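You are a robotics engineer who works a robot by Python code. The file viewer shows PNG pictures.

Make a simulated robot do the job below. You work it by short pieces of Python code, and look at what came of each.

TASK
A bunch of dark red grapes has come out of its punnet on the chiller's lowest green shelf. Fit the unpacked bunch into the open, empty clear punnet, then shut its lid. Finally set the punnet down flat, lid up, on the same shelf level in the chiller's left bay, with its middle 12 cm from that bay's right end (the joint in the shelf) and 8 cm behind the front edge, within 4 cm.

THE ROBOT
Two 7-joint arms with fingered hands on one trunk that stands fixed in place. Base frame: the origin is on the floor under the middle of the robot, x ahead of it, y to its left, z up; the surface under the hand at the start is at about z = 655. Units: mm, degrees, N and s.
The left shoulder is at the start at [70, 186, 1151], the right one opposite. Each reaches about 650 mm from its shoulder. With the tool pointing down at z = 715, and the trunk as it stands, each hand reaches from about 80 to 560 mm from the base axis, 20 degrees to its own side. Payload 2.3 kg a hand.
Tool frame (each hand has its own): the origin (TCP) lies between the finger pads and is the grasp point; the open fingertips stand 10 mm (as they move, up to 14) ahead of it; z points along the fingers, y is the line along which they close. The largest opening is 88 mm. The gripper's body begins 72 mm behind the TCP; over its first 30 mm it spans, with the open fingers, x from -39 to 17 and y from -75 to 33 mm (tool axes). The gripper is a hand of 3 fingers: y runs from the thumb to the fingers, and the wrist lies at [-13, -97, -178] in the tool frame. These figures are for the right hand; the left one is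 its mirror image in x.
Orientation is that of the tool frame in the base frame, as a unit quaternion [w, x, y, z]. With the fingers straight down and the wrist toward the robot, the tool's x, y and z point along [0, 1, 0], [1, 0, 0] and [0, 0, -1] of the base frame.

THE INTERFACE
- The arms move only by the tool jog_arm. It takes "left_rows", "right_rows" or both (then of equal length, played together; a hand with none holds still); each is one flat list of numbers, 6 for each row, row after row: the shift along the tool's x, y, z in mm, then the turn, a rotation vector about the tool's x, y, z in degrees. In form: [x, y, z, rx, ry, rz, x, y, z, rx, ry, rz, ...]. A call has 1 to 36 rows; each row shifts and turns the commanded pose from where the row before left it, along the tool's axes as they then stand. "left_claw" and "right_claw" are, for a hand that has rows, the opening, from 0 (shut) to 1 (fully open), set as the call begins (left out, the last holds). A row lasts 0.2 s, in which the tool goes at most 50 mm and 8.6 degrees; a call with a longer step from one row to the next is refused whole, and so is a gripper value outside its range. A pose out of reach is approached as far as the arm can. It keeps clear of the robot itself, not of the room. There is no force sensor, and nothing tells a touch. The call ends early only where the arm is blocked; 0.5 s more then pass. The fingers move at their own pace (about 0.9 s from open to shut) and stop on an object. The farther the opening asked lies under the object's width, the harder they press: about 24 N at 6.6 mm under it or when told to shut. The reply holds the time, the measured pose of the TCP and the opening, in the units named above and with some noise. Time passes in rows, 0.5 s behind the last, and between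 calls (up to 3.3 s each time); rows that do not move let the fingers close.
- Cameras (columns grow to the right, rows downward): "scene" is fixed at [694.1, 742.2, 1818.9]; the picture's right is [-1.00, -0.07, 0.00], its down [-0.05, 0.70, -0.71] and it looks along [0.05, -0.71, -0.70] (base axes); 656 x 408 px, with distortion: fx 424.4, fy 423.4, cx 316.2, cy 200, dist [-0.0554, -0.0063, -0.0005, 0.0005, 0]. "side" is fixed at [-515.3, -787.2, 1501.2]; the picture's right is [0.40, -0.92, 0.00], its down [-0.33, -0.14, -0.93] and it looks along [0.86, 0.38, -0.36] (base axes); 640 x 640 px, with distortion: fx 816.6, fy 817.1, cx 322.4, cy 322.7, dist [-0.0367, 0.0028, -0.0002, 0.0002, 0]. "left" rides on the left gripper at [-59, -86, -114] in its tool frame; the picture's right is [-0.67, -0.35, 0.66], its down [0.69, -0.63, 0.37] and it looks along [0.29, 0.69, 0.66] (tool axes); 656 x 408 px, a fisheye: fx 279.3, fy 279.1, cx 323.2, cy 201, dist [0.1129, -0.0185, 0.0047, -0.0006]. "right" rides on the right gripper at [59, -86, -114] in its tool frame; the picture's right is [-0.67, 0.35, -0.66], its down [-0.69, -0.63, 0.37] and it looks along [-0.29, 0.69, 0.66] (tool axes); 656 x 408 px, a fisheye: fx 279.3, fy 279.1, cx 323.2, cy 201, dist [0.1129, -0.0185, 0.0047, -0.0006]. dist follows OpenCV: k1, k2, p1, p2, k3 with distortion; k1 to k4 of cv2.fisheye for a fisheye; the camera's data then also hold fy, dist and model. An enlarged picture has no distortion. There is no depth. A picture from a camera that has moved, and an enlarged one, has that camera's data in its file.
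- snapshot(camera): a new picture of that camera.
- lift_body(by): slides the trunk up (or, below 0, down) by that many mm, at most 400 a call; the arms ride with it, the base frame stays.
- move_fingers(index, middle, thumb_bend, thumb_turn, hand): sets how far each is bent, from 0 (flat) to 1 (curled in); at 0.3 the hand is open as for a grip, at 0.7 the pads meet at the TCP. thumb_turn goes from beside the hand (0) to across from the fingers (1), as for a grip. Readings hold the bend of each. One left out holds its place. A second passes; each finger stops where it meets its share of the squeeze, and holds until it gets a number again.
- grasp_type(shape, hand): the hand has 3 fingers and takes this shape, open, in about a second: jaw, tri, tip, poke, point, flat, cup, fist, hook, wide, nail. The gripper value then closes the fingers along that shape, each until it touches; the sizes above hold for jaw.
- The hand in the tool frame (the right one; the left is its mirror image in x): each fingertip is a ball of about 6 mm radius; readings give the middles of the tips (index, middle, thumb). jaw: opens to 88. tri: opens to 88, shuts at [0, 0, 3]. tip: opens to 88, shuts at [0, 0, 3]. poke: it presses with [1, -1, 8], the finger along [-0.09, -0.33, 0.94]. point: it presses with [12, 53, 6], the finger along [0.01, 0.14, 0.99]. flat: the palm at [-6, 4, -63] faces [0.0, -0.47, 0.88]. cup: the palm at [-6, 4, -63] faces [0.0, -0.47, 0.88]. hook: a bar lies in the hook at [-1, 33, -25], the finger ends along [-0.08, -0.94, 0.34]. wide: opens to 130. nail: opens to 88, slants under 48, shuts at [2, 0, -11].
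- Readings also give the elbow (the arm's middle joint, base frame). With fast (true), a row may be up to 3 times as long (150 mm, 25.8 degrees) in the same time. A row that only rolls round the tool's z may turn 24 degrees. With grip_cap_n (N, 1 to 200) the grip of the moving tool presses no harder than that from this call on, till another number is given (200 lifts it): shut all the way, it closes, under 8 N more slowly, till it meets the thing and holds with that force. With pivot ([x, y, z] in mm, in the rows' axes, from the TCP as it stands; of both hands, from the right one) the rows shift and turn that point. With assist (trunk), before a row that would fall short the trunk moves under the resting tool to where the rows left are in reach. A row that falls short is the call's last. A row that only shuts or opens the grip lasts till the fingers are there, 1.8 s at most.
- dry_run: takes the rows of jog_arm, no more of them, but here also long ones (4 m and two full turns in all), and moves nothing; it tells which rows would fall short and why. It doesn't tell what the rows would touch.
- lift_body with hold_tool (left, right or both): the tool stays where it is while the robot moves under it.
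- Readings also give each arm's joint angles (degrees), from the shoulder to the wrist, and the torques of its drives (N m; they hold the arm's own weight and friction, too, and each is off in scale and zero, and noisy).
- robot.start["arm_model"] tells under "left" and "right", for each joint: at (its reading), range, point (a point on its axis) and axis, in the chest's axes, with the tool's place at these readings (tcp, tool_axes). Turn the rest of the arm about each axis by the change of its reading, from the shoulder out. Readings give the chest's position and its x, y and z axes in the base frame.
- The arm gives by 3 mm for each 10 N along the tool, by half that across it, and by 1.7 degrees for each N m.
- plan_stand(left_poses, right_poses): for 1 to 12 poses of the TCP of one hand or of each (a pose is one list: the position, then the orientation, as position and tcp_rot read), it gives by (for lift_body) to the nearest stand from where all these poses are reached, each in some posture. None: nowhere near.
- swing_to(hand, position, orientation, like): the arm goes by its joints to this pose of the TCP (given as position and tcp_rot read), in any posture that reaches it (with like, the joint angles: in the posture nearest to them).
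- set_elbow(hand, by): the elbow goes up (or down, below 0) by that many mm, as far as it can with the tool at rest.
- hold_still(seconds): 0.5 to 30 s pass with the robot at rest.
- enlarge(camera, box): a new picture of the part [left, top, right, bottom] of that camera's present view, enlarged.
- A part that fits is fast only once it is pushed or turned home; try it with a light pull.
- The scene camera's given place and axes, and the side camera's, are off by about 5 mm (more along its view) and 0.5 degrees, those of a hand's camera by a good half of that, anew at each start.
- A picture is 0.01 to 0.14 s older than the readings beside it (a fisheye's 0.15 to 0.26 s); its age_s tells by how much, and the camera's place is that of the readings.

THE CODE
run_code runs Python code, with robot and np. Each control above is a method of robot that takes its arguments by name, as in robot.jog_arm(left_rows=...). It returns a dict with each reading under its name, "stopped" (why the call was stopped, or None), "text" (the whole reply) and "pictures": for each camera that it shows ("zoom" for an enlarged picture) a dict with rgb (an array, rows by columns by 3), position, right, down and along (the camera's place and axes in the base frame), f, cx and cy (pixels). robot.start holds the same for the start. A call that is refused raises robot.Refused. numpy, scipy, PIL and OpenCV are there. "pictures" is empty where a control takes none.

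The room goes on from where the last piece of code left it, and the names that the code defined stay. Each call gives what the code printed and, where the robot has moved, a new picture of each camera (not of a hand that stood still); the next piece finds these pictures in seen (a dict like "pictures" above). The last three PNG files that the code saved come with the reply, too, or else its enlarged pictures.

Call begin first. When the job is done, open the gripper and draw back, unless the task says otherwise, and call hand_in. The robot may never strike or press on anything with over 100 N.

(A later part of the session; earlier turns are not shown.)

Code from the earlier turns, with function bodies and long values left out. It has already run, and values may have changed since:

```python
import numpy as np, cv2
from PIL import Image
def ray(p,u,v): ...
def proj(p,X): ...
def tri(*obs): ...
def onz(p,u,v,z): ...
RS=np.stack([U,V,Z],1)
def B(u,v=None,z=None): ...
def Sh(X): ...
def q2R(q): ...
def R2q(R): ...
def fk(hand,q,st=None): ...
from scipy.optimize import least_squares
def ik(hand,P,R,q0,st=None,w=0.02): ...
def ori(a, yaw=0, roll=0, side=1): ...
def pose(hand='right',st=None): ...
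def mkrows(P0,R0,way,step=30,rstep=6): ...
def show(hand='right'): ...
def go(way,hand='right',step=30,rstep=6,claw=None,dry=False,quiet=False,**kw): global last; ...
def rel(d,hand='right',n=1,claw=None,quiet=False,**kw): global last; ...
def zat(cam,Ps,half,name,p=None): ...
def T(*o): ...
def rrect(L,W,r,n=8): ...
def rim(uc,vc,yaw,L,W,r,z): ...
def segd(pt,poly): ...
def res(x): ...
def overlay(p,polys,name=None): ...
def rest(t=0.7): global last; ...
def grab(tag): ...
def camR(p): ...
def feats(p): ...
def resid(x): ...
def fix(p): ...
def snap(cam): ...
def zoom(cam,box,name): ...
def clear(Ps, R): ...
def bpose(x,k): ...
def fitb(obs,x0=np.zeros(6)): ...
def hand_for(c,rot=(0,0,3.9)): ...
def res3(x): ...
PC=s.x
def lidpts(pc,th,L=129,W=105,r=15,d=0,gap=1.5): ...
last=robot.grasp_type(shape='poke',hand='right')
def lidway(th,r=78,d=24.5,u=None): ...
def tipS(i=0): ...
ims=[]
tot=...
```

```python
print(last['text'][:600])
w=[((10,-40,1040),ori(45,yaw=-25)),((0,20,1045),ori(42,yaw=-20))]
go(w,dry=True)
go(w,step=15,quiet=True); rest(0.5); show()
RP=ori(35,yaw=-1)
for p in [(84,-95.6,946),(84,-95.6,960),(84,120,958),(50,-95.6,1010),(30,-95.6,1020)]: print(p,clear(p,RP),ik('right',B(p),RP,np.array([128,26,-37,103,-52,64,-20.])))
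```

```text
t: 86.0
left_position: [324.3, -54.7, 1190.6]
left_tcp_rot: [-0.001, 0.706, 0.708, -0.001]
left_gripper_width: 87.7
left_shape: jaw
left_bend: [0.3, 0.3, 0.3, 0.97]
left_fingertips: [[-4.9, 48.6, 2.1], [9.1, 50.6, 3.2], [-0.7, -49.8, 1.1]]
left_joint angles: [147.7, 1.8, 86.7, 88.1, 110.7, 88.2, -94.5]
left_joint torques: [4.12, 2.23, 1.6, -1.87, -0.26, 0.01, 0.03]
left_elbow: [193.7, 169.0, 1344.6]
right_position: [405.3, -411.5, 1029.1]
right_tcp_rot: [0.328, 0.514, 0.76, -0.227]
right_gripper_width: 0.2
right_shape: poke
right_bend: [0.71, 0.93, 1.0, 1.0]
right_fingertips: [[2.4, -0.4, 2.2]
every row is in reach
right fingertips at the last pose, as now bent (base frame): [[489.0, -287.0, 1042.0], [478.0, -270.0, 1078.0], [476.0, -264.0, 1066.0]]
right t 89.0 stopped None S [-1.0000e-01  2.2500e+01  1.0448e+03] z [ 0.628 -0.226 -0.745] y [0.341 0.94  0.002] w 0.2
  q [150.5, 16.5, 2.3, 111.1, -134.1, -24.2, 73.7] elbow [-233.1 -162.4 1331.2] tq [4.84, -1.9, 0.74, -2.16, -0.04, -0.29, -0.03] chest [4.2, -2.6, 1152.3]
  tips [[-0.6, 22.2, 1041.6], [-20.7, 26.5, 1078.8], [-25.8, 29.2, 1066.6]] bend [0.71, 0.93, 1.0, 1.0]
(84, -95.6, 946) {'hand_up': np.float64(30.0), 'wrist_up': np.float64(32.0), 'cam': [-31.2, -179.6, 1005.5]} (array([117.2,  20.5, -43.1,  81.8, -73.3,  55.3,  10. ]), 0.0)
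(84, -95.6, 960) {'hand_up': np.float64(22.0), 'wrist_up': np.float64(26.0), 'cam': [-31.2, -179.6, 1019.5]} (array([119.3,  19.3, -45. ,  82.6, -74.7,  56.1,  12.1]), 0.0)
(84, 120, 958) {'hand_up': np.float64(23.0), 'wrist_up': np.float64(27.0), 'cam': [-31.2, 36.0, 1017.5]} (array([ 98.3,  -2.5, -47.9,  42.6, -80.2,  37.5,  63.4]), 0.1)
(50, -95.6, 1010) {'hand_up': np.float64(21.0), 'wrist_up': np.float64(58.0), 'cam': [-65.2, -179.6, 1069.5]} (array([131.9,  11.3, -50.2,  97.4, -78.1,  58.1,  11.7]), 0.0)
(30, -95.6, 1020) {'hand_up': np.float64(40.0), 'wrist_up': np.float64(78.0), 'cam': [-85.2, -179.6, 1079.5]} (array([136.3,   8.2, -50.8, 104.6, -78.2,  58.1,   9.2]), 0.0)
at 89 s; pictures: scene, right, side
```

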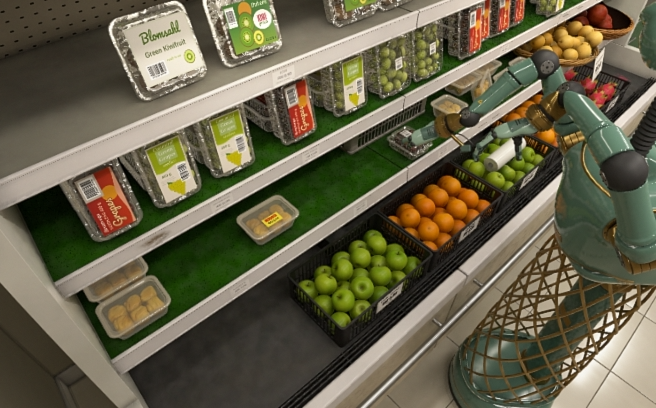

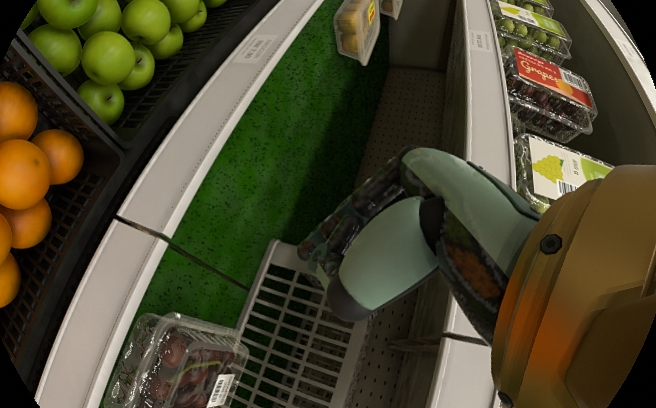

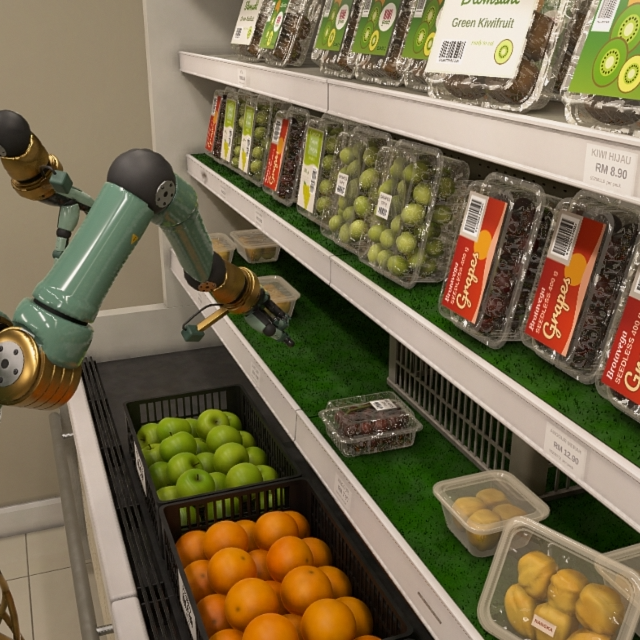

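```python
q0=np.array(last['right_joint angles'])
qa=np.array([148,0,-25,108,-70,-20,35.]); qb=np.array([145,2,-45,110,-70,25,30.])
qc,e=ik('right',B((-10,-95.6,1030)),RP,np.array([140,6,-51,108,-78,58,9.])); print(qc,e)
w=[]
for a,b in [(q0,qa),(qa,qb),(qb,qc)]:
    for t in np.linspace(0,1,5)[1:]:
        p,R,pts=fk('right',a+(b-a)*t); ps=Sh(p); ps[0]=min(ps[0],0); w.append((ps,R)); print(Sh(p),(RS.T@R[:,2]).round(2),clear(ps,R))
go(w,dry=True)
```

```text
[142.9   2.5 -51.5 117.9 -76.8  58.7   3.8] 0.0
[   7.4  -26.8 1033.9] [ 0.55 -0.41 -0.73] {'hand_up': np.float64(52.0), 'wrist_up': np.float64(151.0), 'cam': [-144.6, -37.8, 1087.1]}
[  12.7  -71.9 1030.8] [ 0.45 -0.54 -0.71] {'hand_up': np.float64(47.0), 'wrist_up': np.float64(147.0), 'cam': [-142.6, -55.4, 1087.9]}
[  14.3 -110.7 1035.6] [ 0.35 -0.64 -0.68] {'hand_up': np.float64(39.0), 'wrist_up': np.float64(140.0), 'cam': [-137.5, -70.0, 1093.1]}
[  14.4 -141.9 1046.7] [ 0.27 -0.7  -0.67] {'hand_up': np.float64(27.0), 'wrist_up': np.float64(133.0), 'cam': [-130.8, -81.3, 1102.4]}
[  23.9 -140.4 1040.1] [ 0.31 -0.62 -0.73] {'hand_up': np.float64(31.0), 'wrist_up': np.float64(136.0), 'cam': [-134.0, -94.3, 1101.6]}
[  31.5 -138.6 1037.2] [ 0.35 -0.53 -0.77] {'hand_up': np.float64(33.0), 'wrist_up': np.float64(138.0), 'cam': [-136.7, -107.6, 1102.2]}
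[  37.1 -136.7 1038. ] [ 0.39 -0.44 -0.81] {'hand_up': np.float64(34.0), 'wrist_up': np.float64(139.0), 'cam': [-138.8, -121.3, 1104.1]}
[  40.5 -134.9 1042.4] [ 0.43 -0.34 -0.84] {'hand_up': np.float64(35.0), 'wrist_up': np.float64(141.0), 'cam': [-140.2, -135.2, 1107.3]}
[  30.4 -125.5 1036.5] [ 0.47 -0.28 -0.84] {'hand_up': np.float64(42.0), 'wrist_up': np.float64(134.0), 'cam': [-138.0, -147.8, 1102.3]}
[  18.5 -115.7 1032.2] [ 0.51 -0.2  -0.83] {'hand_up': np.float64(49.0), 'wrist_up': np.float64(127.0), 'cam': [-132.8, -159.7, 1097.7]}
[   4.9 -105.7 1029.9] [ 0.55 -0.11 -0.83] {'hand_up': np.float64(56.0), 'wrist_up': np.float64(118.0), 'cam': [-125.1, -170.4, 1093.5]}
[ -10.1  -95.5 1030. ] [ 0.57 -0.01 -0.82] {'hand_up': np.float64(71.0), 'wrist_up': np.float64(118.0), 'cam': [-125.2, -179.6, 1089.5]}
every row is in reach
right fingertips at the last pose, as now bent (base frame): [[399.0, -364.0, 1026.0], [386.0, -354.0, 1065.0], [381.0, -349.0, 1054.0]]
at 89 s; pictures: scene, side
```

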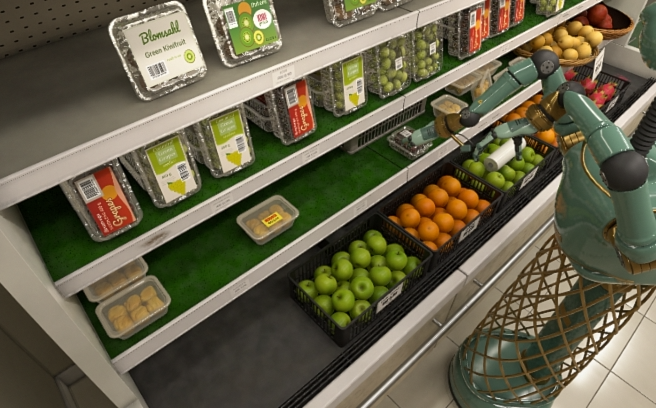

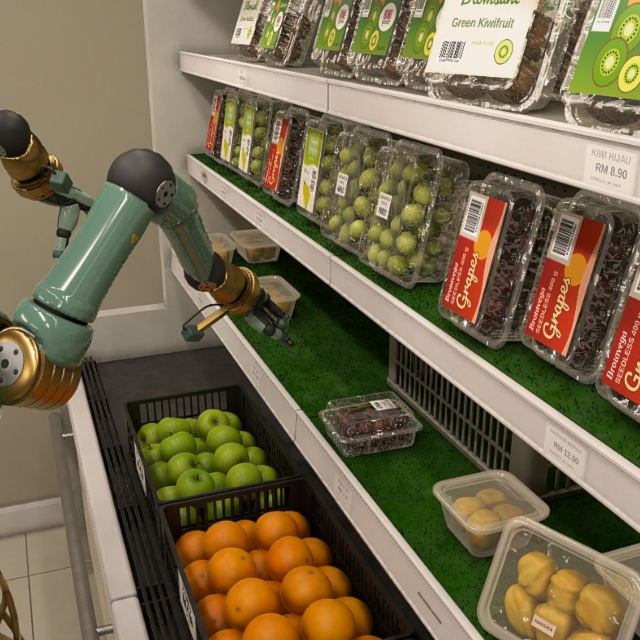

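```python
go(w[:4],step=15,rstep=4); go(w[4:8],step=15,rstep=4); go(w[8:],step=15,rstep=4); rest(0.5)
last=robot.grasp_type(shape='wide',hand='right'); rest(0.5); show(); print(last['right_fingertips'])
c2=zat('right',(80,-96,955),95,'a.png')
```

```text
right t 92.3 stopped None S [   1.8 -146.3 1044.9] z [ 0.267 -0.694 -0.669] y [ 0.8    0.546 -0.248] w 0.2
  q [151.1, -1.5, -24.1, 113.7, -76.5, -20.0, 42.1] elbow [-276.1 -115.9 1341.2] tq [4.21, -1.67, -0.75, -1.7, -0.08, -0.23, -0.01] chest [4.8, -1.6, 1151.7]
  tips [[0.7, -146.9, 1041.8], [-7.3, -124.3, 1077.0], [-11.9, -121.7, 1064.6]] bend [0.71, 0.93, 1.0, 1.0]
right t 94.3 stopped None S [  -1.3 -133.  1043.9] z [ 0.426 -0.341 -0.838] y [ 0.604  0.797 -0.017] w 0.2
  q [170.7, 23.4, -24.9, 124.1, -137.2, -15.6, 77.0] elbow [-260.3 -235.3 1352.4] tq [2.75, -3.03, 0.65, -2.03, 0.07, -0.2, -0.1] chest [3.3, -2.2, 1150.9]
  tips [[-2.3, -132.9, 1040.8], [-15.0, -125.9, 1080.7], [-20.7, -120.8, 1069.6]] bend [0.71, 0.93, 1.0, 1.0]
right t 95.5 stopped None S [ 3.0000e-01 -1.1880e+02  1.0342e+03] z [ 0.488 -0.261 -0.833] y [ 0.421  0.906 -0.038] w 0.2
  q [170.7, 28.0, -26.0, 122.3, -158.1, -9.7, 84.1] elbow [-250.2 -250.5 1342.7] tq [2.63, -3.94, 1.2, -1.9, 0.13, -0.22, 0.01] chest [3.4, -3.2, 1152.5]
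  tips [[-0.6, -118.9, 1031.1], [-14.5, -113.9, 1070.9], [-21.2, -110.4, 1059.7]] bend [0.71, 0.93, 1.0, 1.0]
right t 97.4 stopped None S [ 1.0000e-01 -1.1870e+02  1.0342e+03] z [ 0.488 -0.261 -0.833] y [ 0.419  0.907 -0.038] w 129.2
  q [170.7, 28.1, -26.0, 122.3, -158.0, -9.7, 84.1] elbow [-248.8 -248.3 1343.4] tq [2.95, -3.29, 0.82, -1.68, 0.03, -0.27, -0.02] chest [3.5, -3.0, 1152.5]
  tips [[19.4, -49.8, 1038.9], [31.3, -54.5, 1046.5], [-35.0, -178.6, 1048.5]] bend [0.13, 0.15, 0.0, 1.0]
[[5.4, 70.3, -12.5], [-9.4, 70.8, -11.8], [-0.8, -69.7, -13.4]]
at 97 s; pictures: scene, right, side, a.png
```

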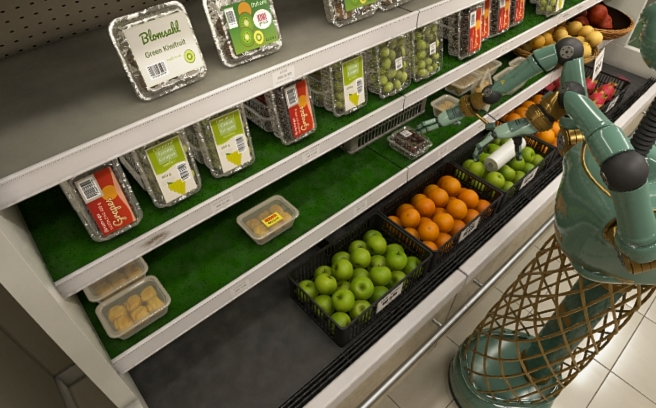

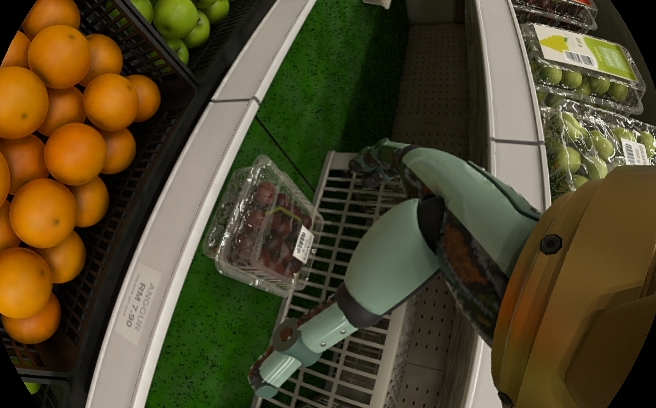

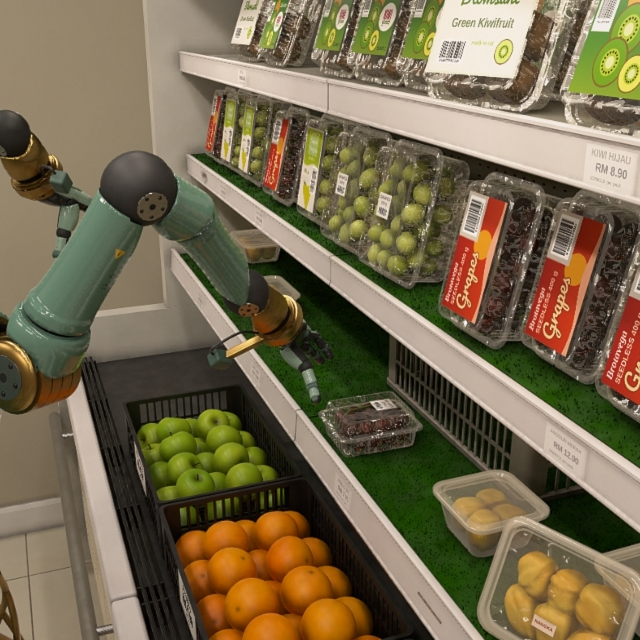

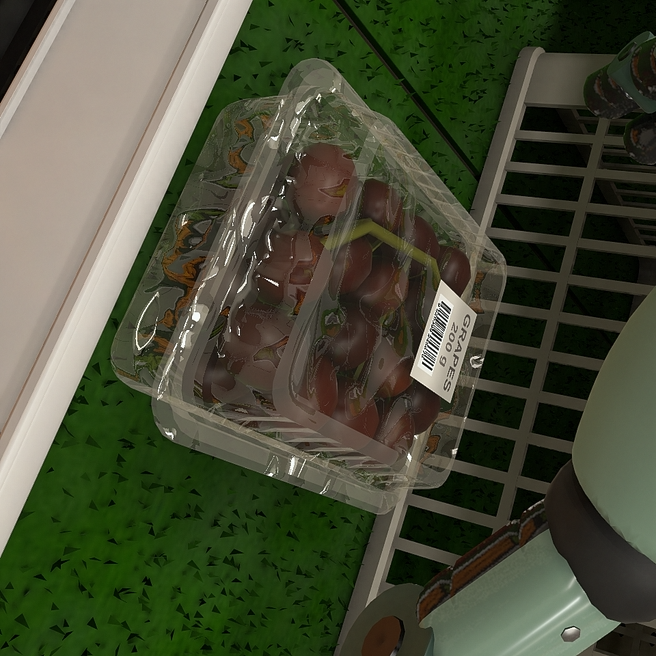

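```python
q0=np.array(last['right_joint angles'])
qc,e=ik('right',B((-40,-95.6,1050)),RP,np.array([140,6,-51,108,-78,58,9.])); print(qc,e)
for t in np.linspace(0,1,9):
    p,R,pts=fk('right',q0+(qc-q0)*t); print(Sh(p),(RS.T@R[:,2]).round(2),clear(Sh(p),R),[Sh(p+R@np.array(x)).round().tolist() for x in last['right_fingertips'][1:]])
```

```text
[149.1  -3.8 -53.2 126.2 -79.   59.4   4.6] 0.0
[  -3.6 -118.8 1036.9] [ 0.49 -0.26 -0.83] {'hand_up': np.float64(47.0), 'wrist_up': np.float64(137.0), 'cam': [-140.8, -147.1, 1102.2]} [[28.0, -55.0, 1049.0], [-39.0, -179.0, 1051.0]]
[ -27.9 -135.6 1014.7] [ 0.38 -0.32 -0.87] {'hand_up': np.float64(72.0), 'wrist_up': np.float64(137.0), 'cam': [-153.8, -161.6, 1100.4]} [[2.0, -70.0, 1017.0], [-59.0, -195.0, 1039.0]]
[ -50.4 -145.3 1001.3] [ 0.3  -0.35 -0.89] {'hand_up': np.float64(91.0), 'wrist_up': np.float64(137.0), 'cam': [-164.7, -172.2, 1101.7]} [[-23.0, -78.0, 998.0], [-76.0, -205.0, 1031.0]]
[ -67.8 -147.7  995.2] [ 0.24 -0.34 -0.91] {'hand_up': np.float64(105.0), 'wrist_up': np.float64(138.0), 'cam': [-172.4, -179.2, 1104.4]} [[-44.0, -80.0, 989.0], [-88.0, -208.0, 1027.0]]
[ -77.9 -143.6  995. ] [ 0.22 -0.3  -0.93] {'hand_up': np.float64(113.0), 'wrist_up': np.float64(140.0), 'cam': [-176.8, -183.2, 1106.9]} [[-57.0, -74.0, 990.0], [-94.0, -206.0, 1025.0]]
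[ -79.6 -134.6 1000. ] [ 0.24 -0.24 -0.94] {'hand_up': np.float64(115.0), 'wrist_up': np.float64(141.0), 'cam': [-177.6, -184.7, 1108.4]} [[-62.0, -64.0, 999.0], [-93.0, -199.0, 1027.0]]
[ -72.7 -122.6 1010.3] [ 0.31 -0.16 -0.94] {'hand_up': np.float64(113.0), 'wrist_up': np.float64(143.0), 'cam': [-174.5, -184.4, 1108.8]} [[-59.0, -52.0, 1015.0], [-85.0, -189.0, 1032.0]]
[ -58.7 -109.3 1026.6] [ 0.43 -0.09 -0.9 ] {'hand_up': np.float64(105.0), 'wrist_up': np.float64(146.0), 'cam': [-167.1, -182.6, 1108.7]} [[-50.0, -38.0, 1037.0], [-69.0, -178.0, 1043.0]]
[ -40.   -95.8 1050. ] [ 0.57 -0.01 -0.82] {'hand_up': np.float64(99.0), 'wrist_up': np.float64(148.0), 'cam': [-155.3, -179.7, 1109.5]} [[-38.0, -25.0, 1065.0], [-48.0, -165.0, 1061.0]]
at 97 s; pictures: none, as the robot has not moved
```

```python
last=robot.swing_to(hand='right',position=[float(x) for x in B((-40,-95.6,1050))],orientation=R2q(RP),like=[float(x) for x in qc]); rest(0.5); show()
for c in (0.85,0.78):
    last=robot.jog_arm(right_rows=[0.]*6,right_claw=c); rest(0.5); print(c,last['right_gripper_width'],last['right_fingertips'],last['right_bend'])
h1=zoom('right',[230,100,540,408],'a.png')
h2=zat('left',(-50,-96,1070),70,'b.png')
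h3=zat('scene',(-50,-96,1070),45,'c.png')
```

```text
right t 100.0 stopped None S [ -40.2  -94.2 1050.3] z [ 0.569 -0.011 -0.823] y [ 0.018  1.    -0.001] w 130.0
  q [150.8, -4.1, -52.8, 127.3, -79.8, 58.5, 4.5] elbow [-276.3 -116.6 1345.1] tq [4.18, -1.39, -1.2, -1.54, 0.29, 0.25, -0.02] chest [4.9, -2.4, 1151.1]
  tips [[-50.5, -23.7, 1057.4], [-36.4, -23.0, 1064.8], [-48.6, -164.4, 1061.5]] bend [0.13, 0.15, 0.0, 1.0]
0.85 109.8 [[5.2, 60.9, -5.1], [-9.3, 62.0, -3.1], [0.3, -62.3, -4.9]] [0.23, 0.23, 0.0, 1.0]
0.78 99.0 [[5.1, 56.2, -1.1], [-9.1, 56.1, -0.1], [0.5, -56.5, -1.9]] [0.26, 0.26, 0.07, 0.98]
at 104 s; pictures: scene, right, side, a.png, b.png, c.png
```

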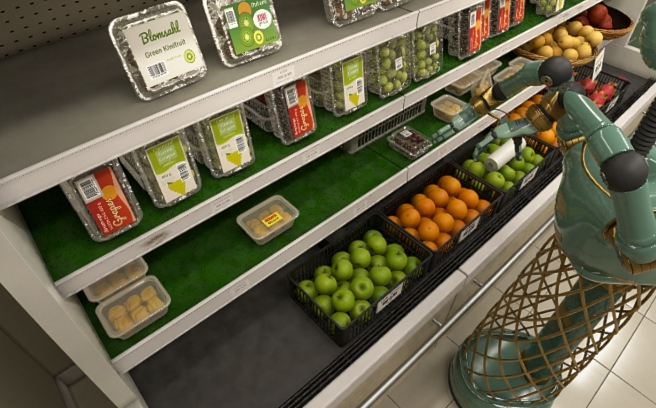

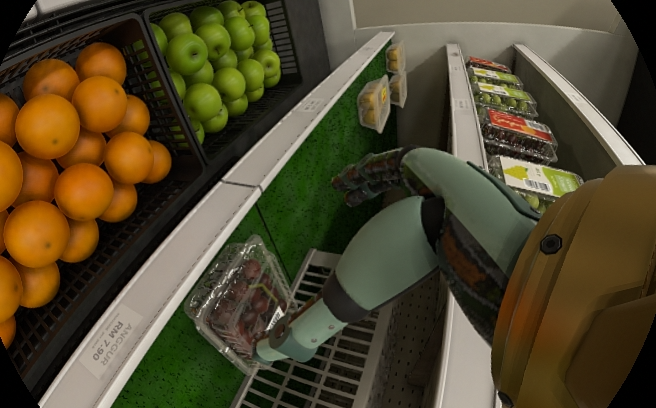

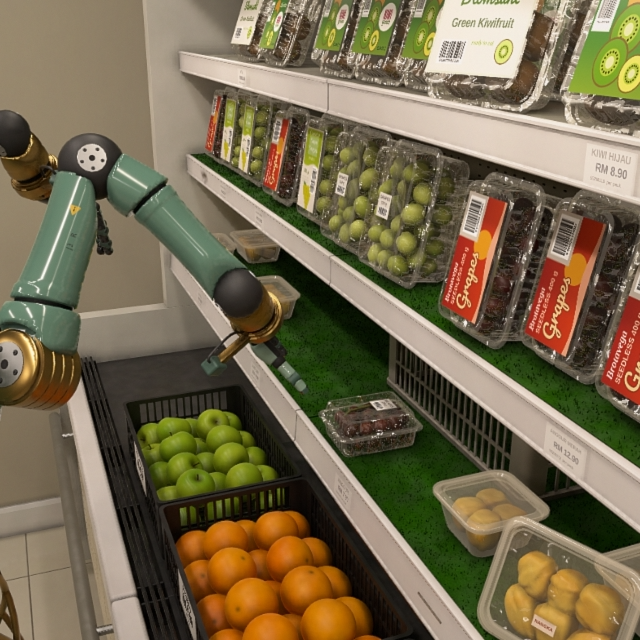

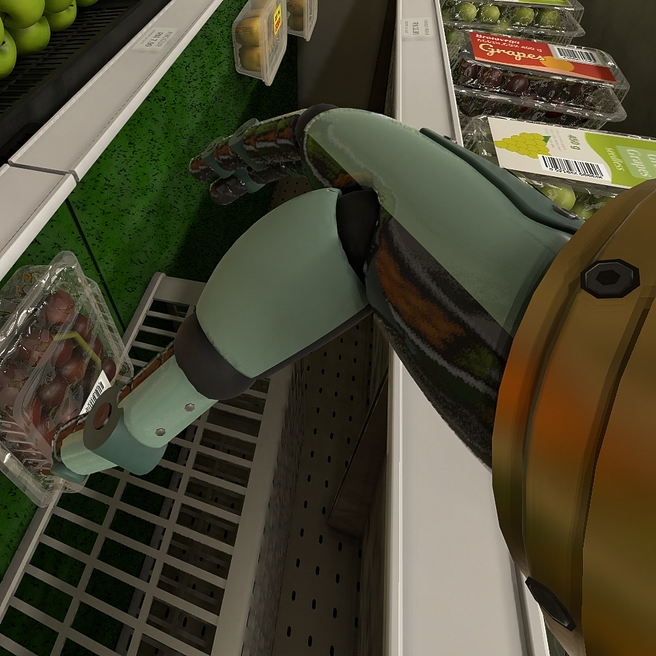

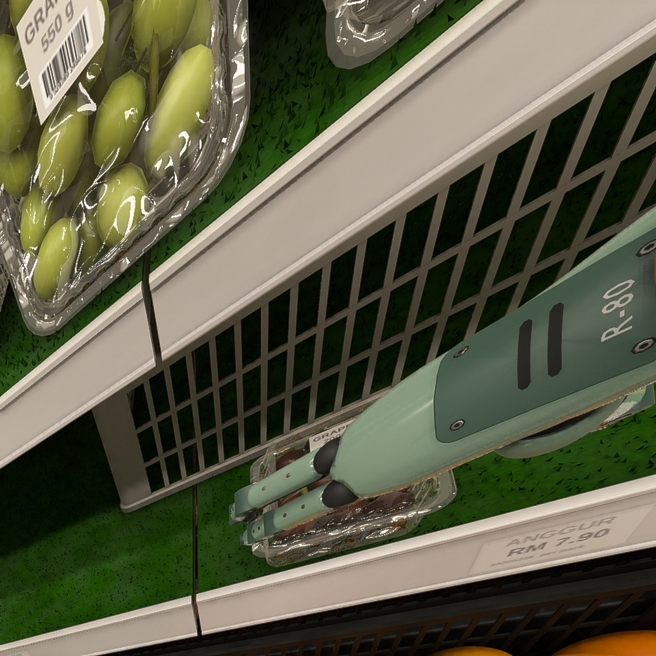

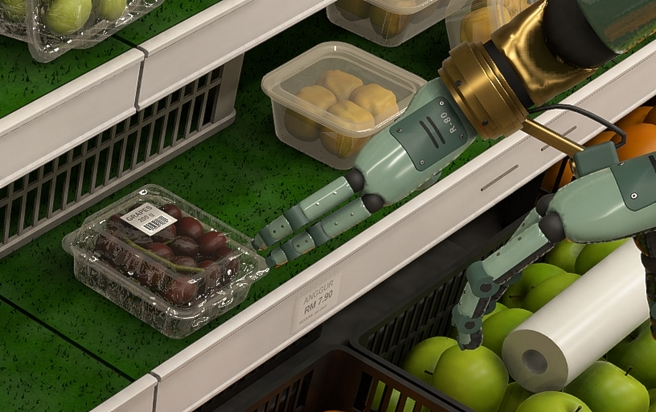

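```python
def profile(x=0):
    f=snap('right'); P,R=pose(); ys=np.arange(-90,90,0.25); zs=np.arange(-100,25,0.25)
    YY,ZZ=np.meshgrid(ys,zs); X=P+np.stack([np.full(YY.size,x),YY.ravel(),ZZ.ravel()],1)@R.T
    uv=proj(f,X).reshape(*YY.shape,2).astype(np.float32); im=cv2.remap(f['rgb'],uv[...,0],uv[...,1],cv2.INTER_CUBIC)
    im=(255*(im/255.)**0.65).astype(np.uint8)
    for y in range(-80,90,20): cv2.line(im,(int((y+90)*4),0),(int((y+90)*4),499),(255,255,0),1); cv2.putText(im,str(y),(int((y+90)*4)+2,12),0,0.4,(255,255,255))
    for z in range(-80,25,20): cv2.line(im,(0,int((z+100)*4)),(719,int((z+100)*4)),(255,255,0),1); cv2.putText(im,str(z),(2,int((z+100)*4)-2),0,0.4,(255,255,255))
    for t in last['right_fingertips']: cv2.circle(im,(int((t[1]+90)*4),int((t[2]+100)*4)),24,(255,0,0),1)
    return im
Image.fromarray(np.hstack([profile(0),profile(6)])).save('a.png')
```

```text
at 104 s; pictures: a.png
```

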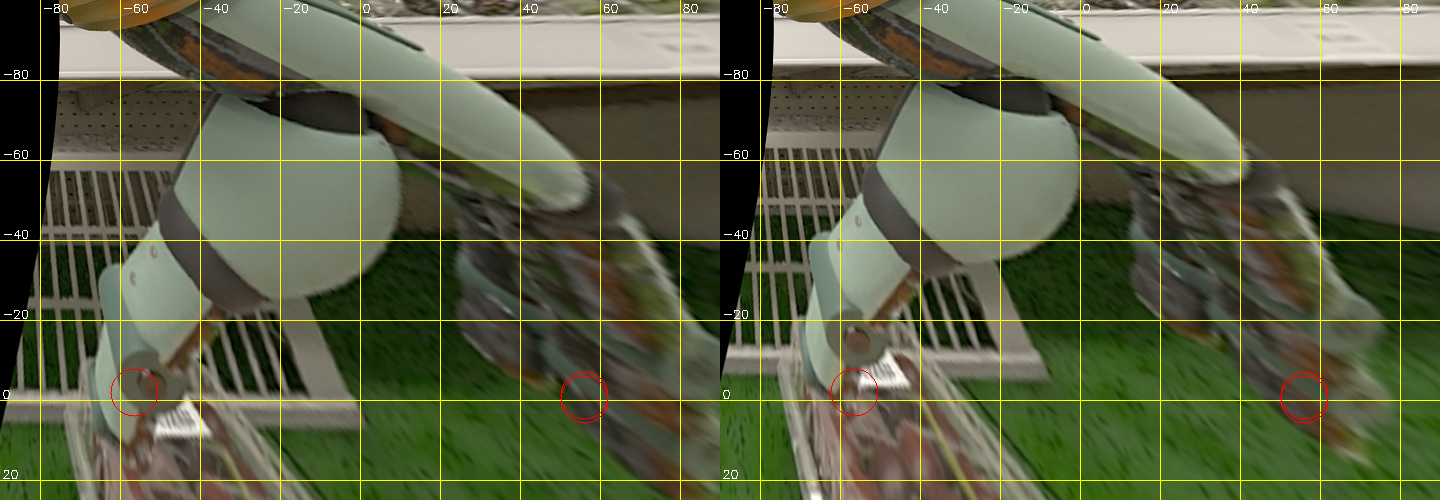

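```python
obs=[(c2,[(315,58),(290,72),(335,72),(152,400),(160,440),(270,480),(385,513),(402,505),(215,240)])]
s=least_squares(lambda x:res3([x[0],x[1],x[2],955.5]),[79,-96,0],loss='soft_l1');print(s.x.round(1),np.round(s.fun,1))
overlay(c2,[(rim(PC[0],PC[1],PC[2],129,105,15,955.5),(255,0,0))],'c.png')
go([((30,-96,1015),RP),((70,-96,978),RP)],step=15,claw=1.0,quiet=True); rest(0.5); show()
go([((86,-96,958),RP),((87,-96,946),RP)],step=5,quiet=True); rest(0.7); show()
a2=zat('right',(70,-96,955),150,'a.png'); a4=zoom('scene',[370,90,470,170],'b.png')
```

```text
[ 79.3 -95.4  -1.2] [0.8 0.  0.5 0.1 1.  0.1 0.1 2.3 0.2]
right t 106.7 stopped None S [ 72.  -97.6 978. ] z [ 0.577 -0.008 -0.817] y [ 0.014  1.    -0.   ] w 130.0
  q [126.9, 16.8, -45.9, 91.6, -76.2, 55.4, 8.6] elbow [-182.2 -134.1 1268.6] tq [5.42, -1.97, -1.18, -1.43, 0.38, 0.26, -0.05] chest [5.2, -2.8, 1151.7]
  tips [[61.8, -27.2, 984.5], [74.2, -26.1, 992.4], [63.7, -168.5, 987.8]] bend [0.13, 0.15, 0.0, 1.0]
right t 109.4 stopped None S [ 85.4 -95.  948. ] z [ 0.574 -0.015 -0.819] y [ 0.02   1.    -0.005] w 129.7
  q [118.8, 20.5, -42.3, 82.6, -74.5, 53.6, 9.8] elbow [-167.9 -135.1 1236.9] tq [3.49, -2.46, 0.53, -0.51, 0.01, 0.37, 0.14] chest [1.6, -2.8, 1151.9]
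  tips [[75.6, -24.6, 954.2], [88.1, -23.5, 962.1], [75.5, -166.2, 958.5]] bend [0.13, 0.15, 0.0, 1.0]
at 109 s; pictures: scene, right, side, c.png, a.png, b.png
```

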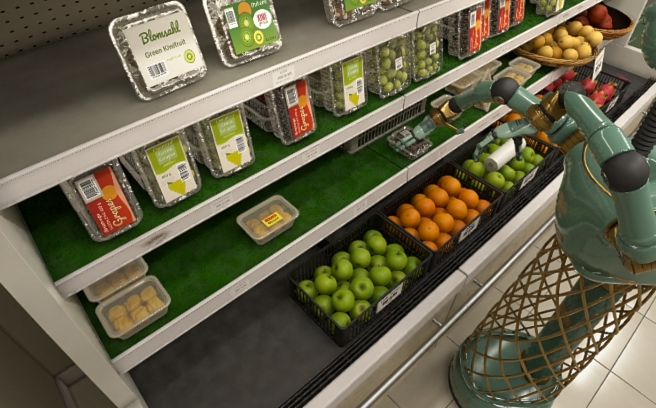

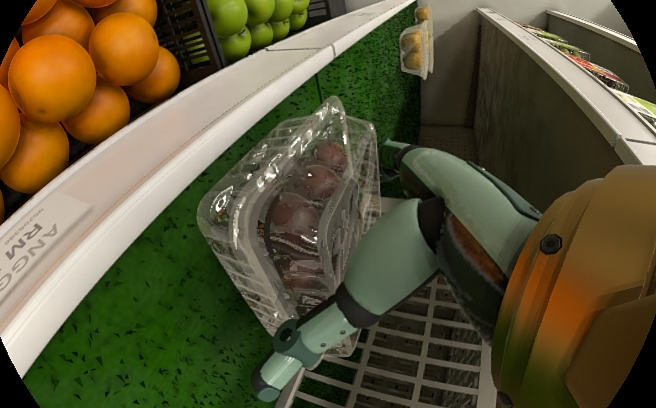

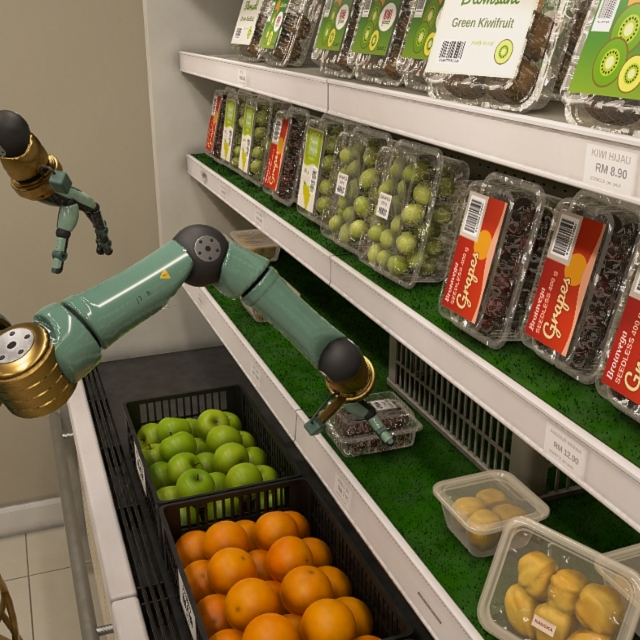

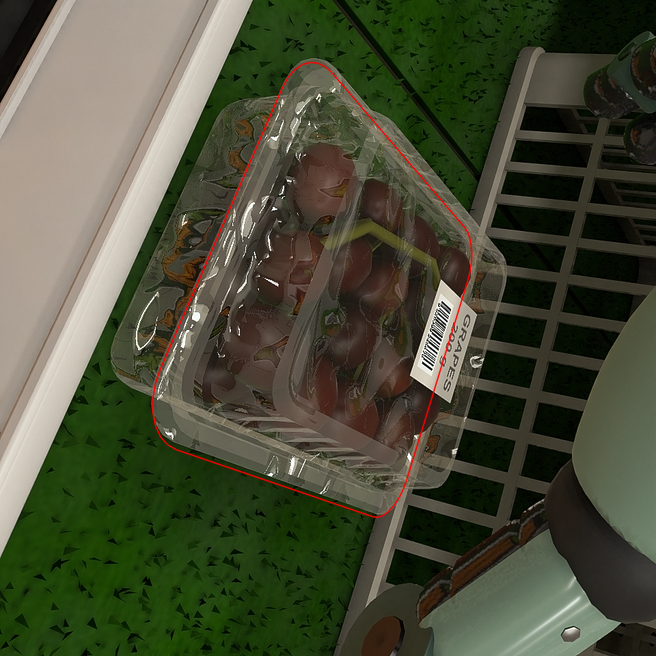

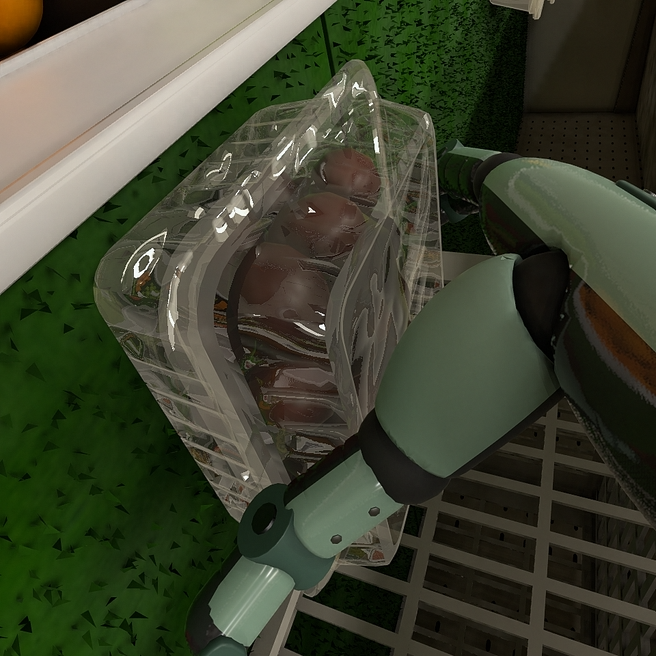

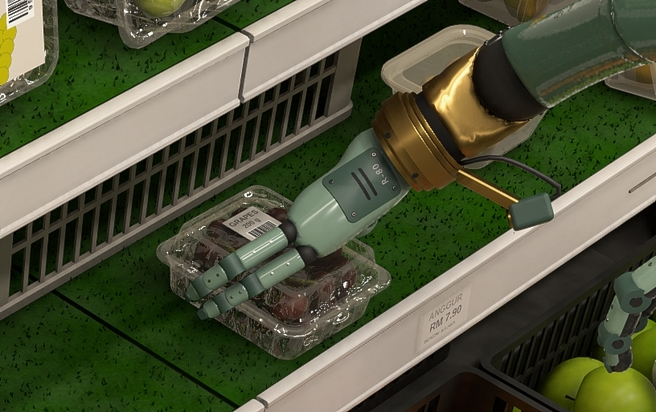

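```python
rel((0.5,0,1),n=1,quiet=True)
last=robot.jog_arm(right_rows=[0.]*12,right_claw=0.86,grip_cap_n=10); rest(0.5); show()
last=robot.jog_arm(right_rows=[0.]*6,right_claw=0.0,grip_cap_n=10); rest(1.5); show(); print(last['right_fingertips'])
a2=zat('right',(70,-96,955),150,'a.png'); a4=zoom('scene',[375,105,455,170],'b.png'); a3=zoom('side',[315,370,435,490],'c.png')
```

```text
right t 111.6 stopped None S [ 84.9 -96.  949. ] z [ 0.573 -0.009 -0.82 ] y [0.021 1.    0.004] w 122.6
  q [119.1, 20.6, -42.2, 83.0, -74.2, 53.8, 9.5] elbow [-165.5 -138.  1239.1] tq [4.26, -1.88, -0.46, -1.23, 0.2, 0.18, -0.07] chest [2.3, -2.7, 1151.9]
  tips [[77.3, -32.4, 952.8], [89.2, -31.8, 959.8], [77.6, -165.2, 957.7]] bend [0.19, 0.2, 0.0, 1.0]
right t 113.4 stopped None S [ 84.9 -95.9 949. ] z [ 0.573 -0.009 -0.82 ] y [0.021 1.    0.004] w 122.6
  q [119.1, 20.6, -42.2, 83.0, -74.2, 53.8, 9.5] elbow [-165.5 -138.  1239.1] tq [4.46, -1.58, -0.41, -1.3, 0.19, 0.13, -0.12] chest [2.4, -2.6, 1151.8]
  tips [[77.4, -30.1, 952.6], [89.2, -31.7, 959.8], [77.0, -165.7, 959.2]] bend [0.19, 0.2, 0.0, 1.0]
[[5.3, 65.6, -7.8], [-8.5, 64.3, -6.9], [-0.8, -69.9, -12.2]]
at 113 s; pictures: scene, right, side, a.png, b.png, c.png
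```

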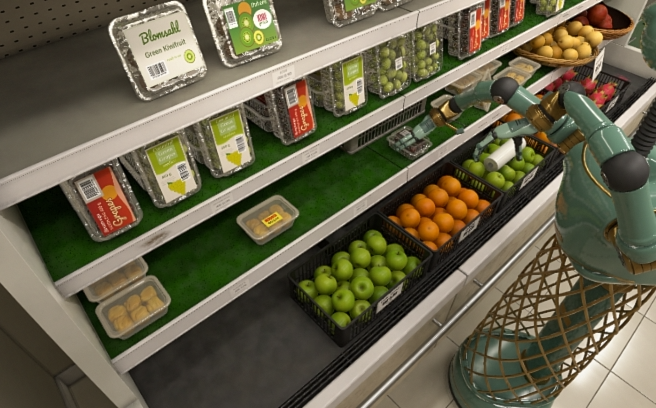

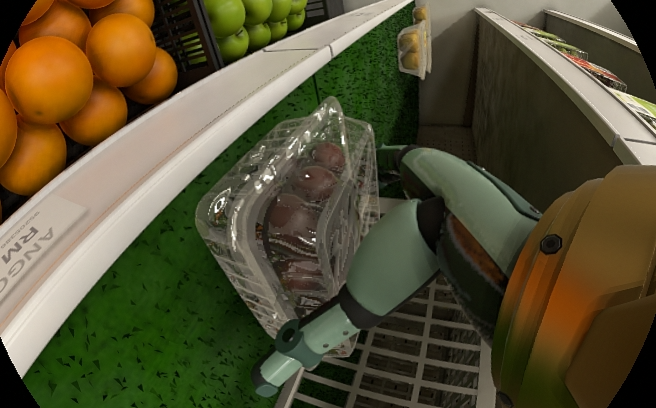

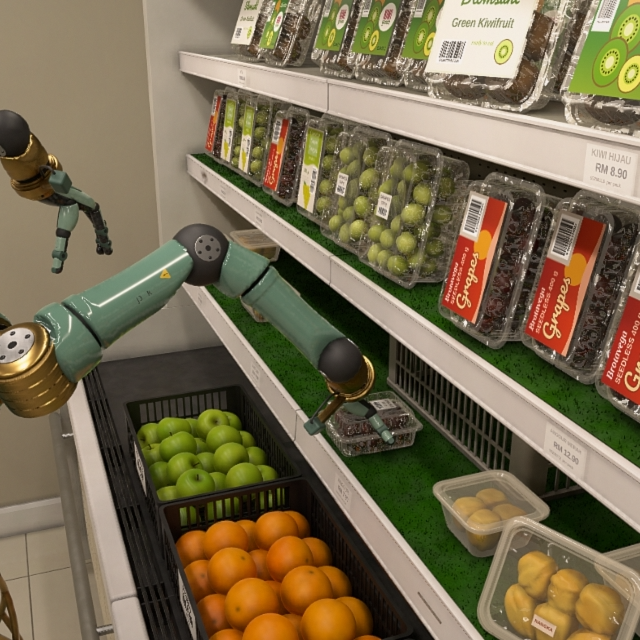

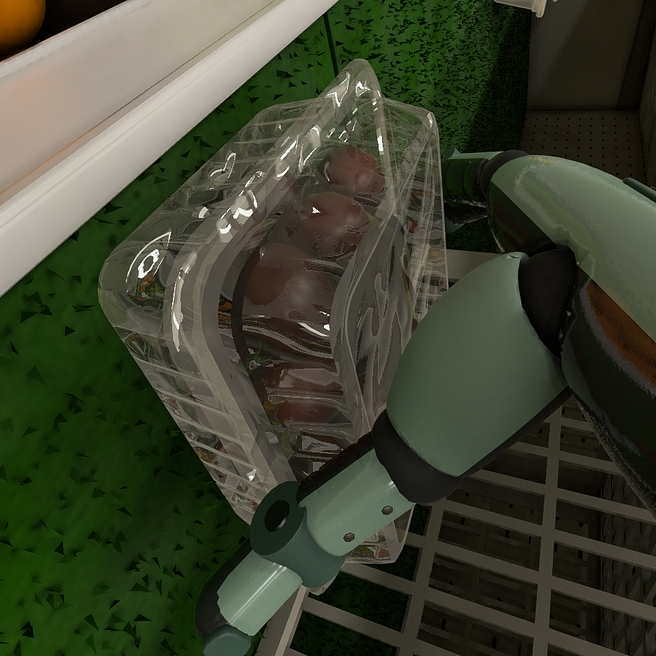

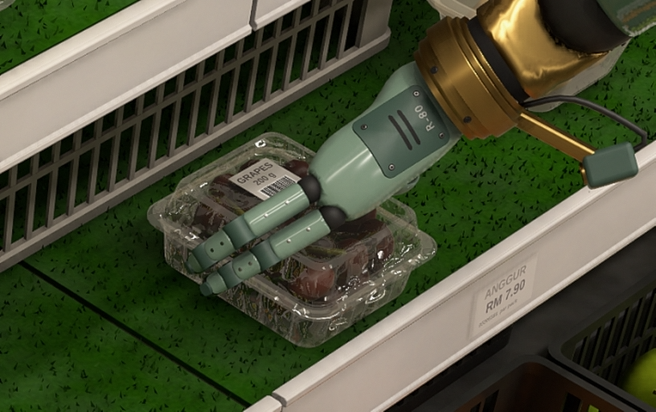

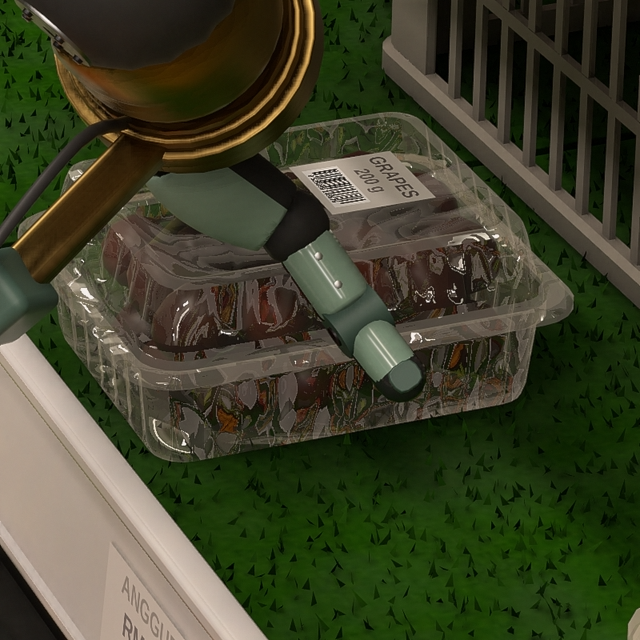

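```python
last=robot.jog_arm(right_rows=[0.]*12,right_claw=1.0); 
RQ=ori(38,yaw=-1)
print(clear((79.5,-95.5,968),RQ),clear((82,120,980),RQ))
go([((79.5,-95.5,968),RQ)],step=5,rstep=2,quiet=True); rest(0.4)
last=robot.jog_arm(right_rows=[0.]*12,right_claw=0.77); rest(0.6); show()
go([((79.5,-95.5,968),RQ)],step=5,rstep=2,quiet=True)
last=robot.jog_arm(right_rows=[0.]*6,right_claw=0.0,grip_cap_n=10); rest(1.5); show(); print(last['right_fingertips'])
a2=zat('right',(70,-96,955),150,'a.png'); a4=zoom('scene',[375,105,455,170],'b.png'); a3=zoom('side',[315,370,435,490],'c.png')
```

```text
{'hand_up': np.float64(27.0), 'wrist_up': np.float64(38.0), 'cam': [-38.7, -179.5, 1021.5]} {'hand_up': np.float64(18.0), 'wrist_up': np.float64(34.0), 'cam': [-36.2, 36.0, 1033.5]}
Traceback (most recent call last):
  File "code37", line 5, in <module>
    go([((79.5,-95.5,968),RQ)],step=5,rstep=2,quiet=True); rest(0.4)
                                                           ~~~~^^^^^
  File "code11", line 4, in rest
    last=robot.hold_still(seconds=t)
Refused: 0.4 is not a number from 0.5 to 30
at 116 s; pictures: scene, right, side
```

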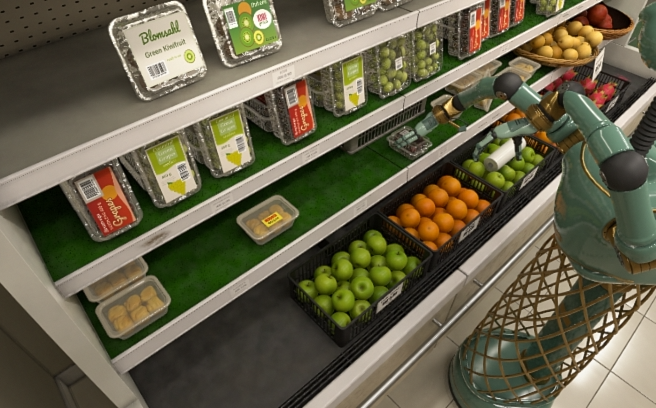

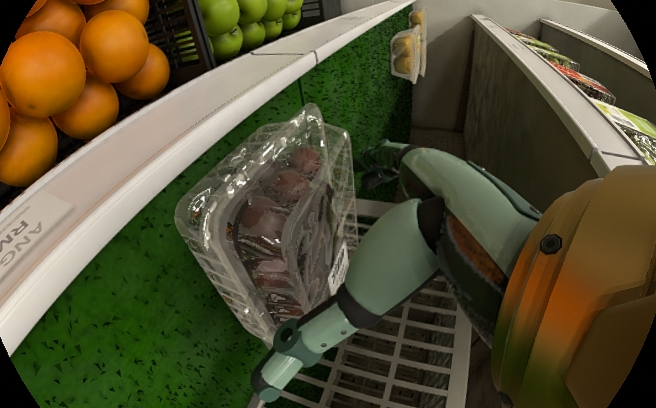

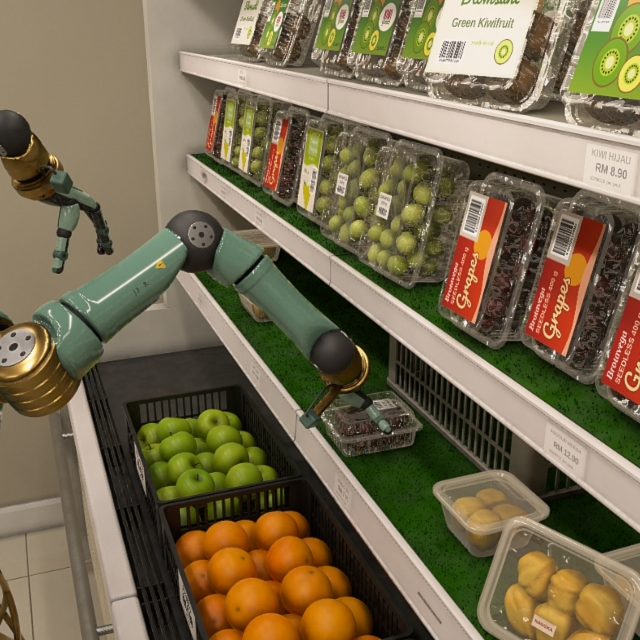

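```python
last=robot.jog_arm(right_rows=[0.]*12,right_claw=0.77); rest(0.6); show()
go([((79.5,-95.5,967.5),RQ)],step=5,rstep=2,quiet=True)
last=robot.jog_arm(right_rows=[0.]*6,right_claw=0.0,grip_cap_n=10); rest(1.5); show(); print(last['right_fingertips'])
a2=zat('right',(70,-96,955),150,'a.png'); a4=zoom('scene',[375,105,455,170],'b.png'); a3=zoom('side',[315,370,435,490],'c.png')
```

```text
right t 118.7 stopped None S [ 81.2 -94.6 966.8] z [ 0.613 -0.005 -0.79 ] y [0.013 1.    0.004] w 101.1
  q [123.9, 18.4, -43.8, 89.2, -72.1, 54.4, 4.2] elbow [-177.1 -135.6 1255.8] tq [5.68, -2.2, -1.02, -1.65, 0.38, 0.22, -0.03] chest [5.3, -4.1, 1152.2]
  tips [[77.5, -39.6, 964.3], [88.9, -38.8, 972.8], [78.8, -150.1, 968.8]] bend [0.27, 0.26, 0.01, 0.99]
right t 121.9 stopped None S [ 77.5 -93.8 967.9] z [ 0.618 -0.015 -0.786] y [ 0.019  1.    -0.005] w 81.9
  q [124.4, 17.8, -43.9, 90.6, -71.3, 54.0, 3.4] elbow [-177.1 -133.6 1258.2] tq [4.76, -1.76, -1.18, -0.92, 0.22, 0.04, -0.02] chest [3.7, -2.4, 1151.7]
  tips [[75.4, -43.8, 962.6], [87.1, -46.9, 970.3], [78.2, -144.4, 967.9]] bend [0.3, 0.33, 0.34, 0.97]
[[5.5, 49.9, 2.1], [-8.5, 47.0, 3.3], [-1.2, -50.6, 1.2]]
at 122 s; pictures: scene, right, side, a.png, b.png, c.png
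```

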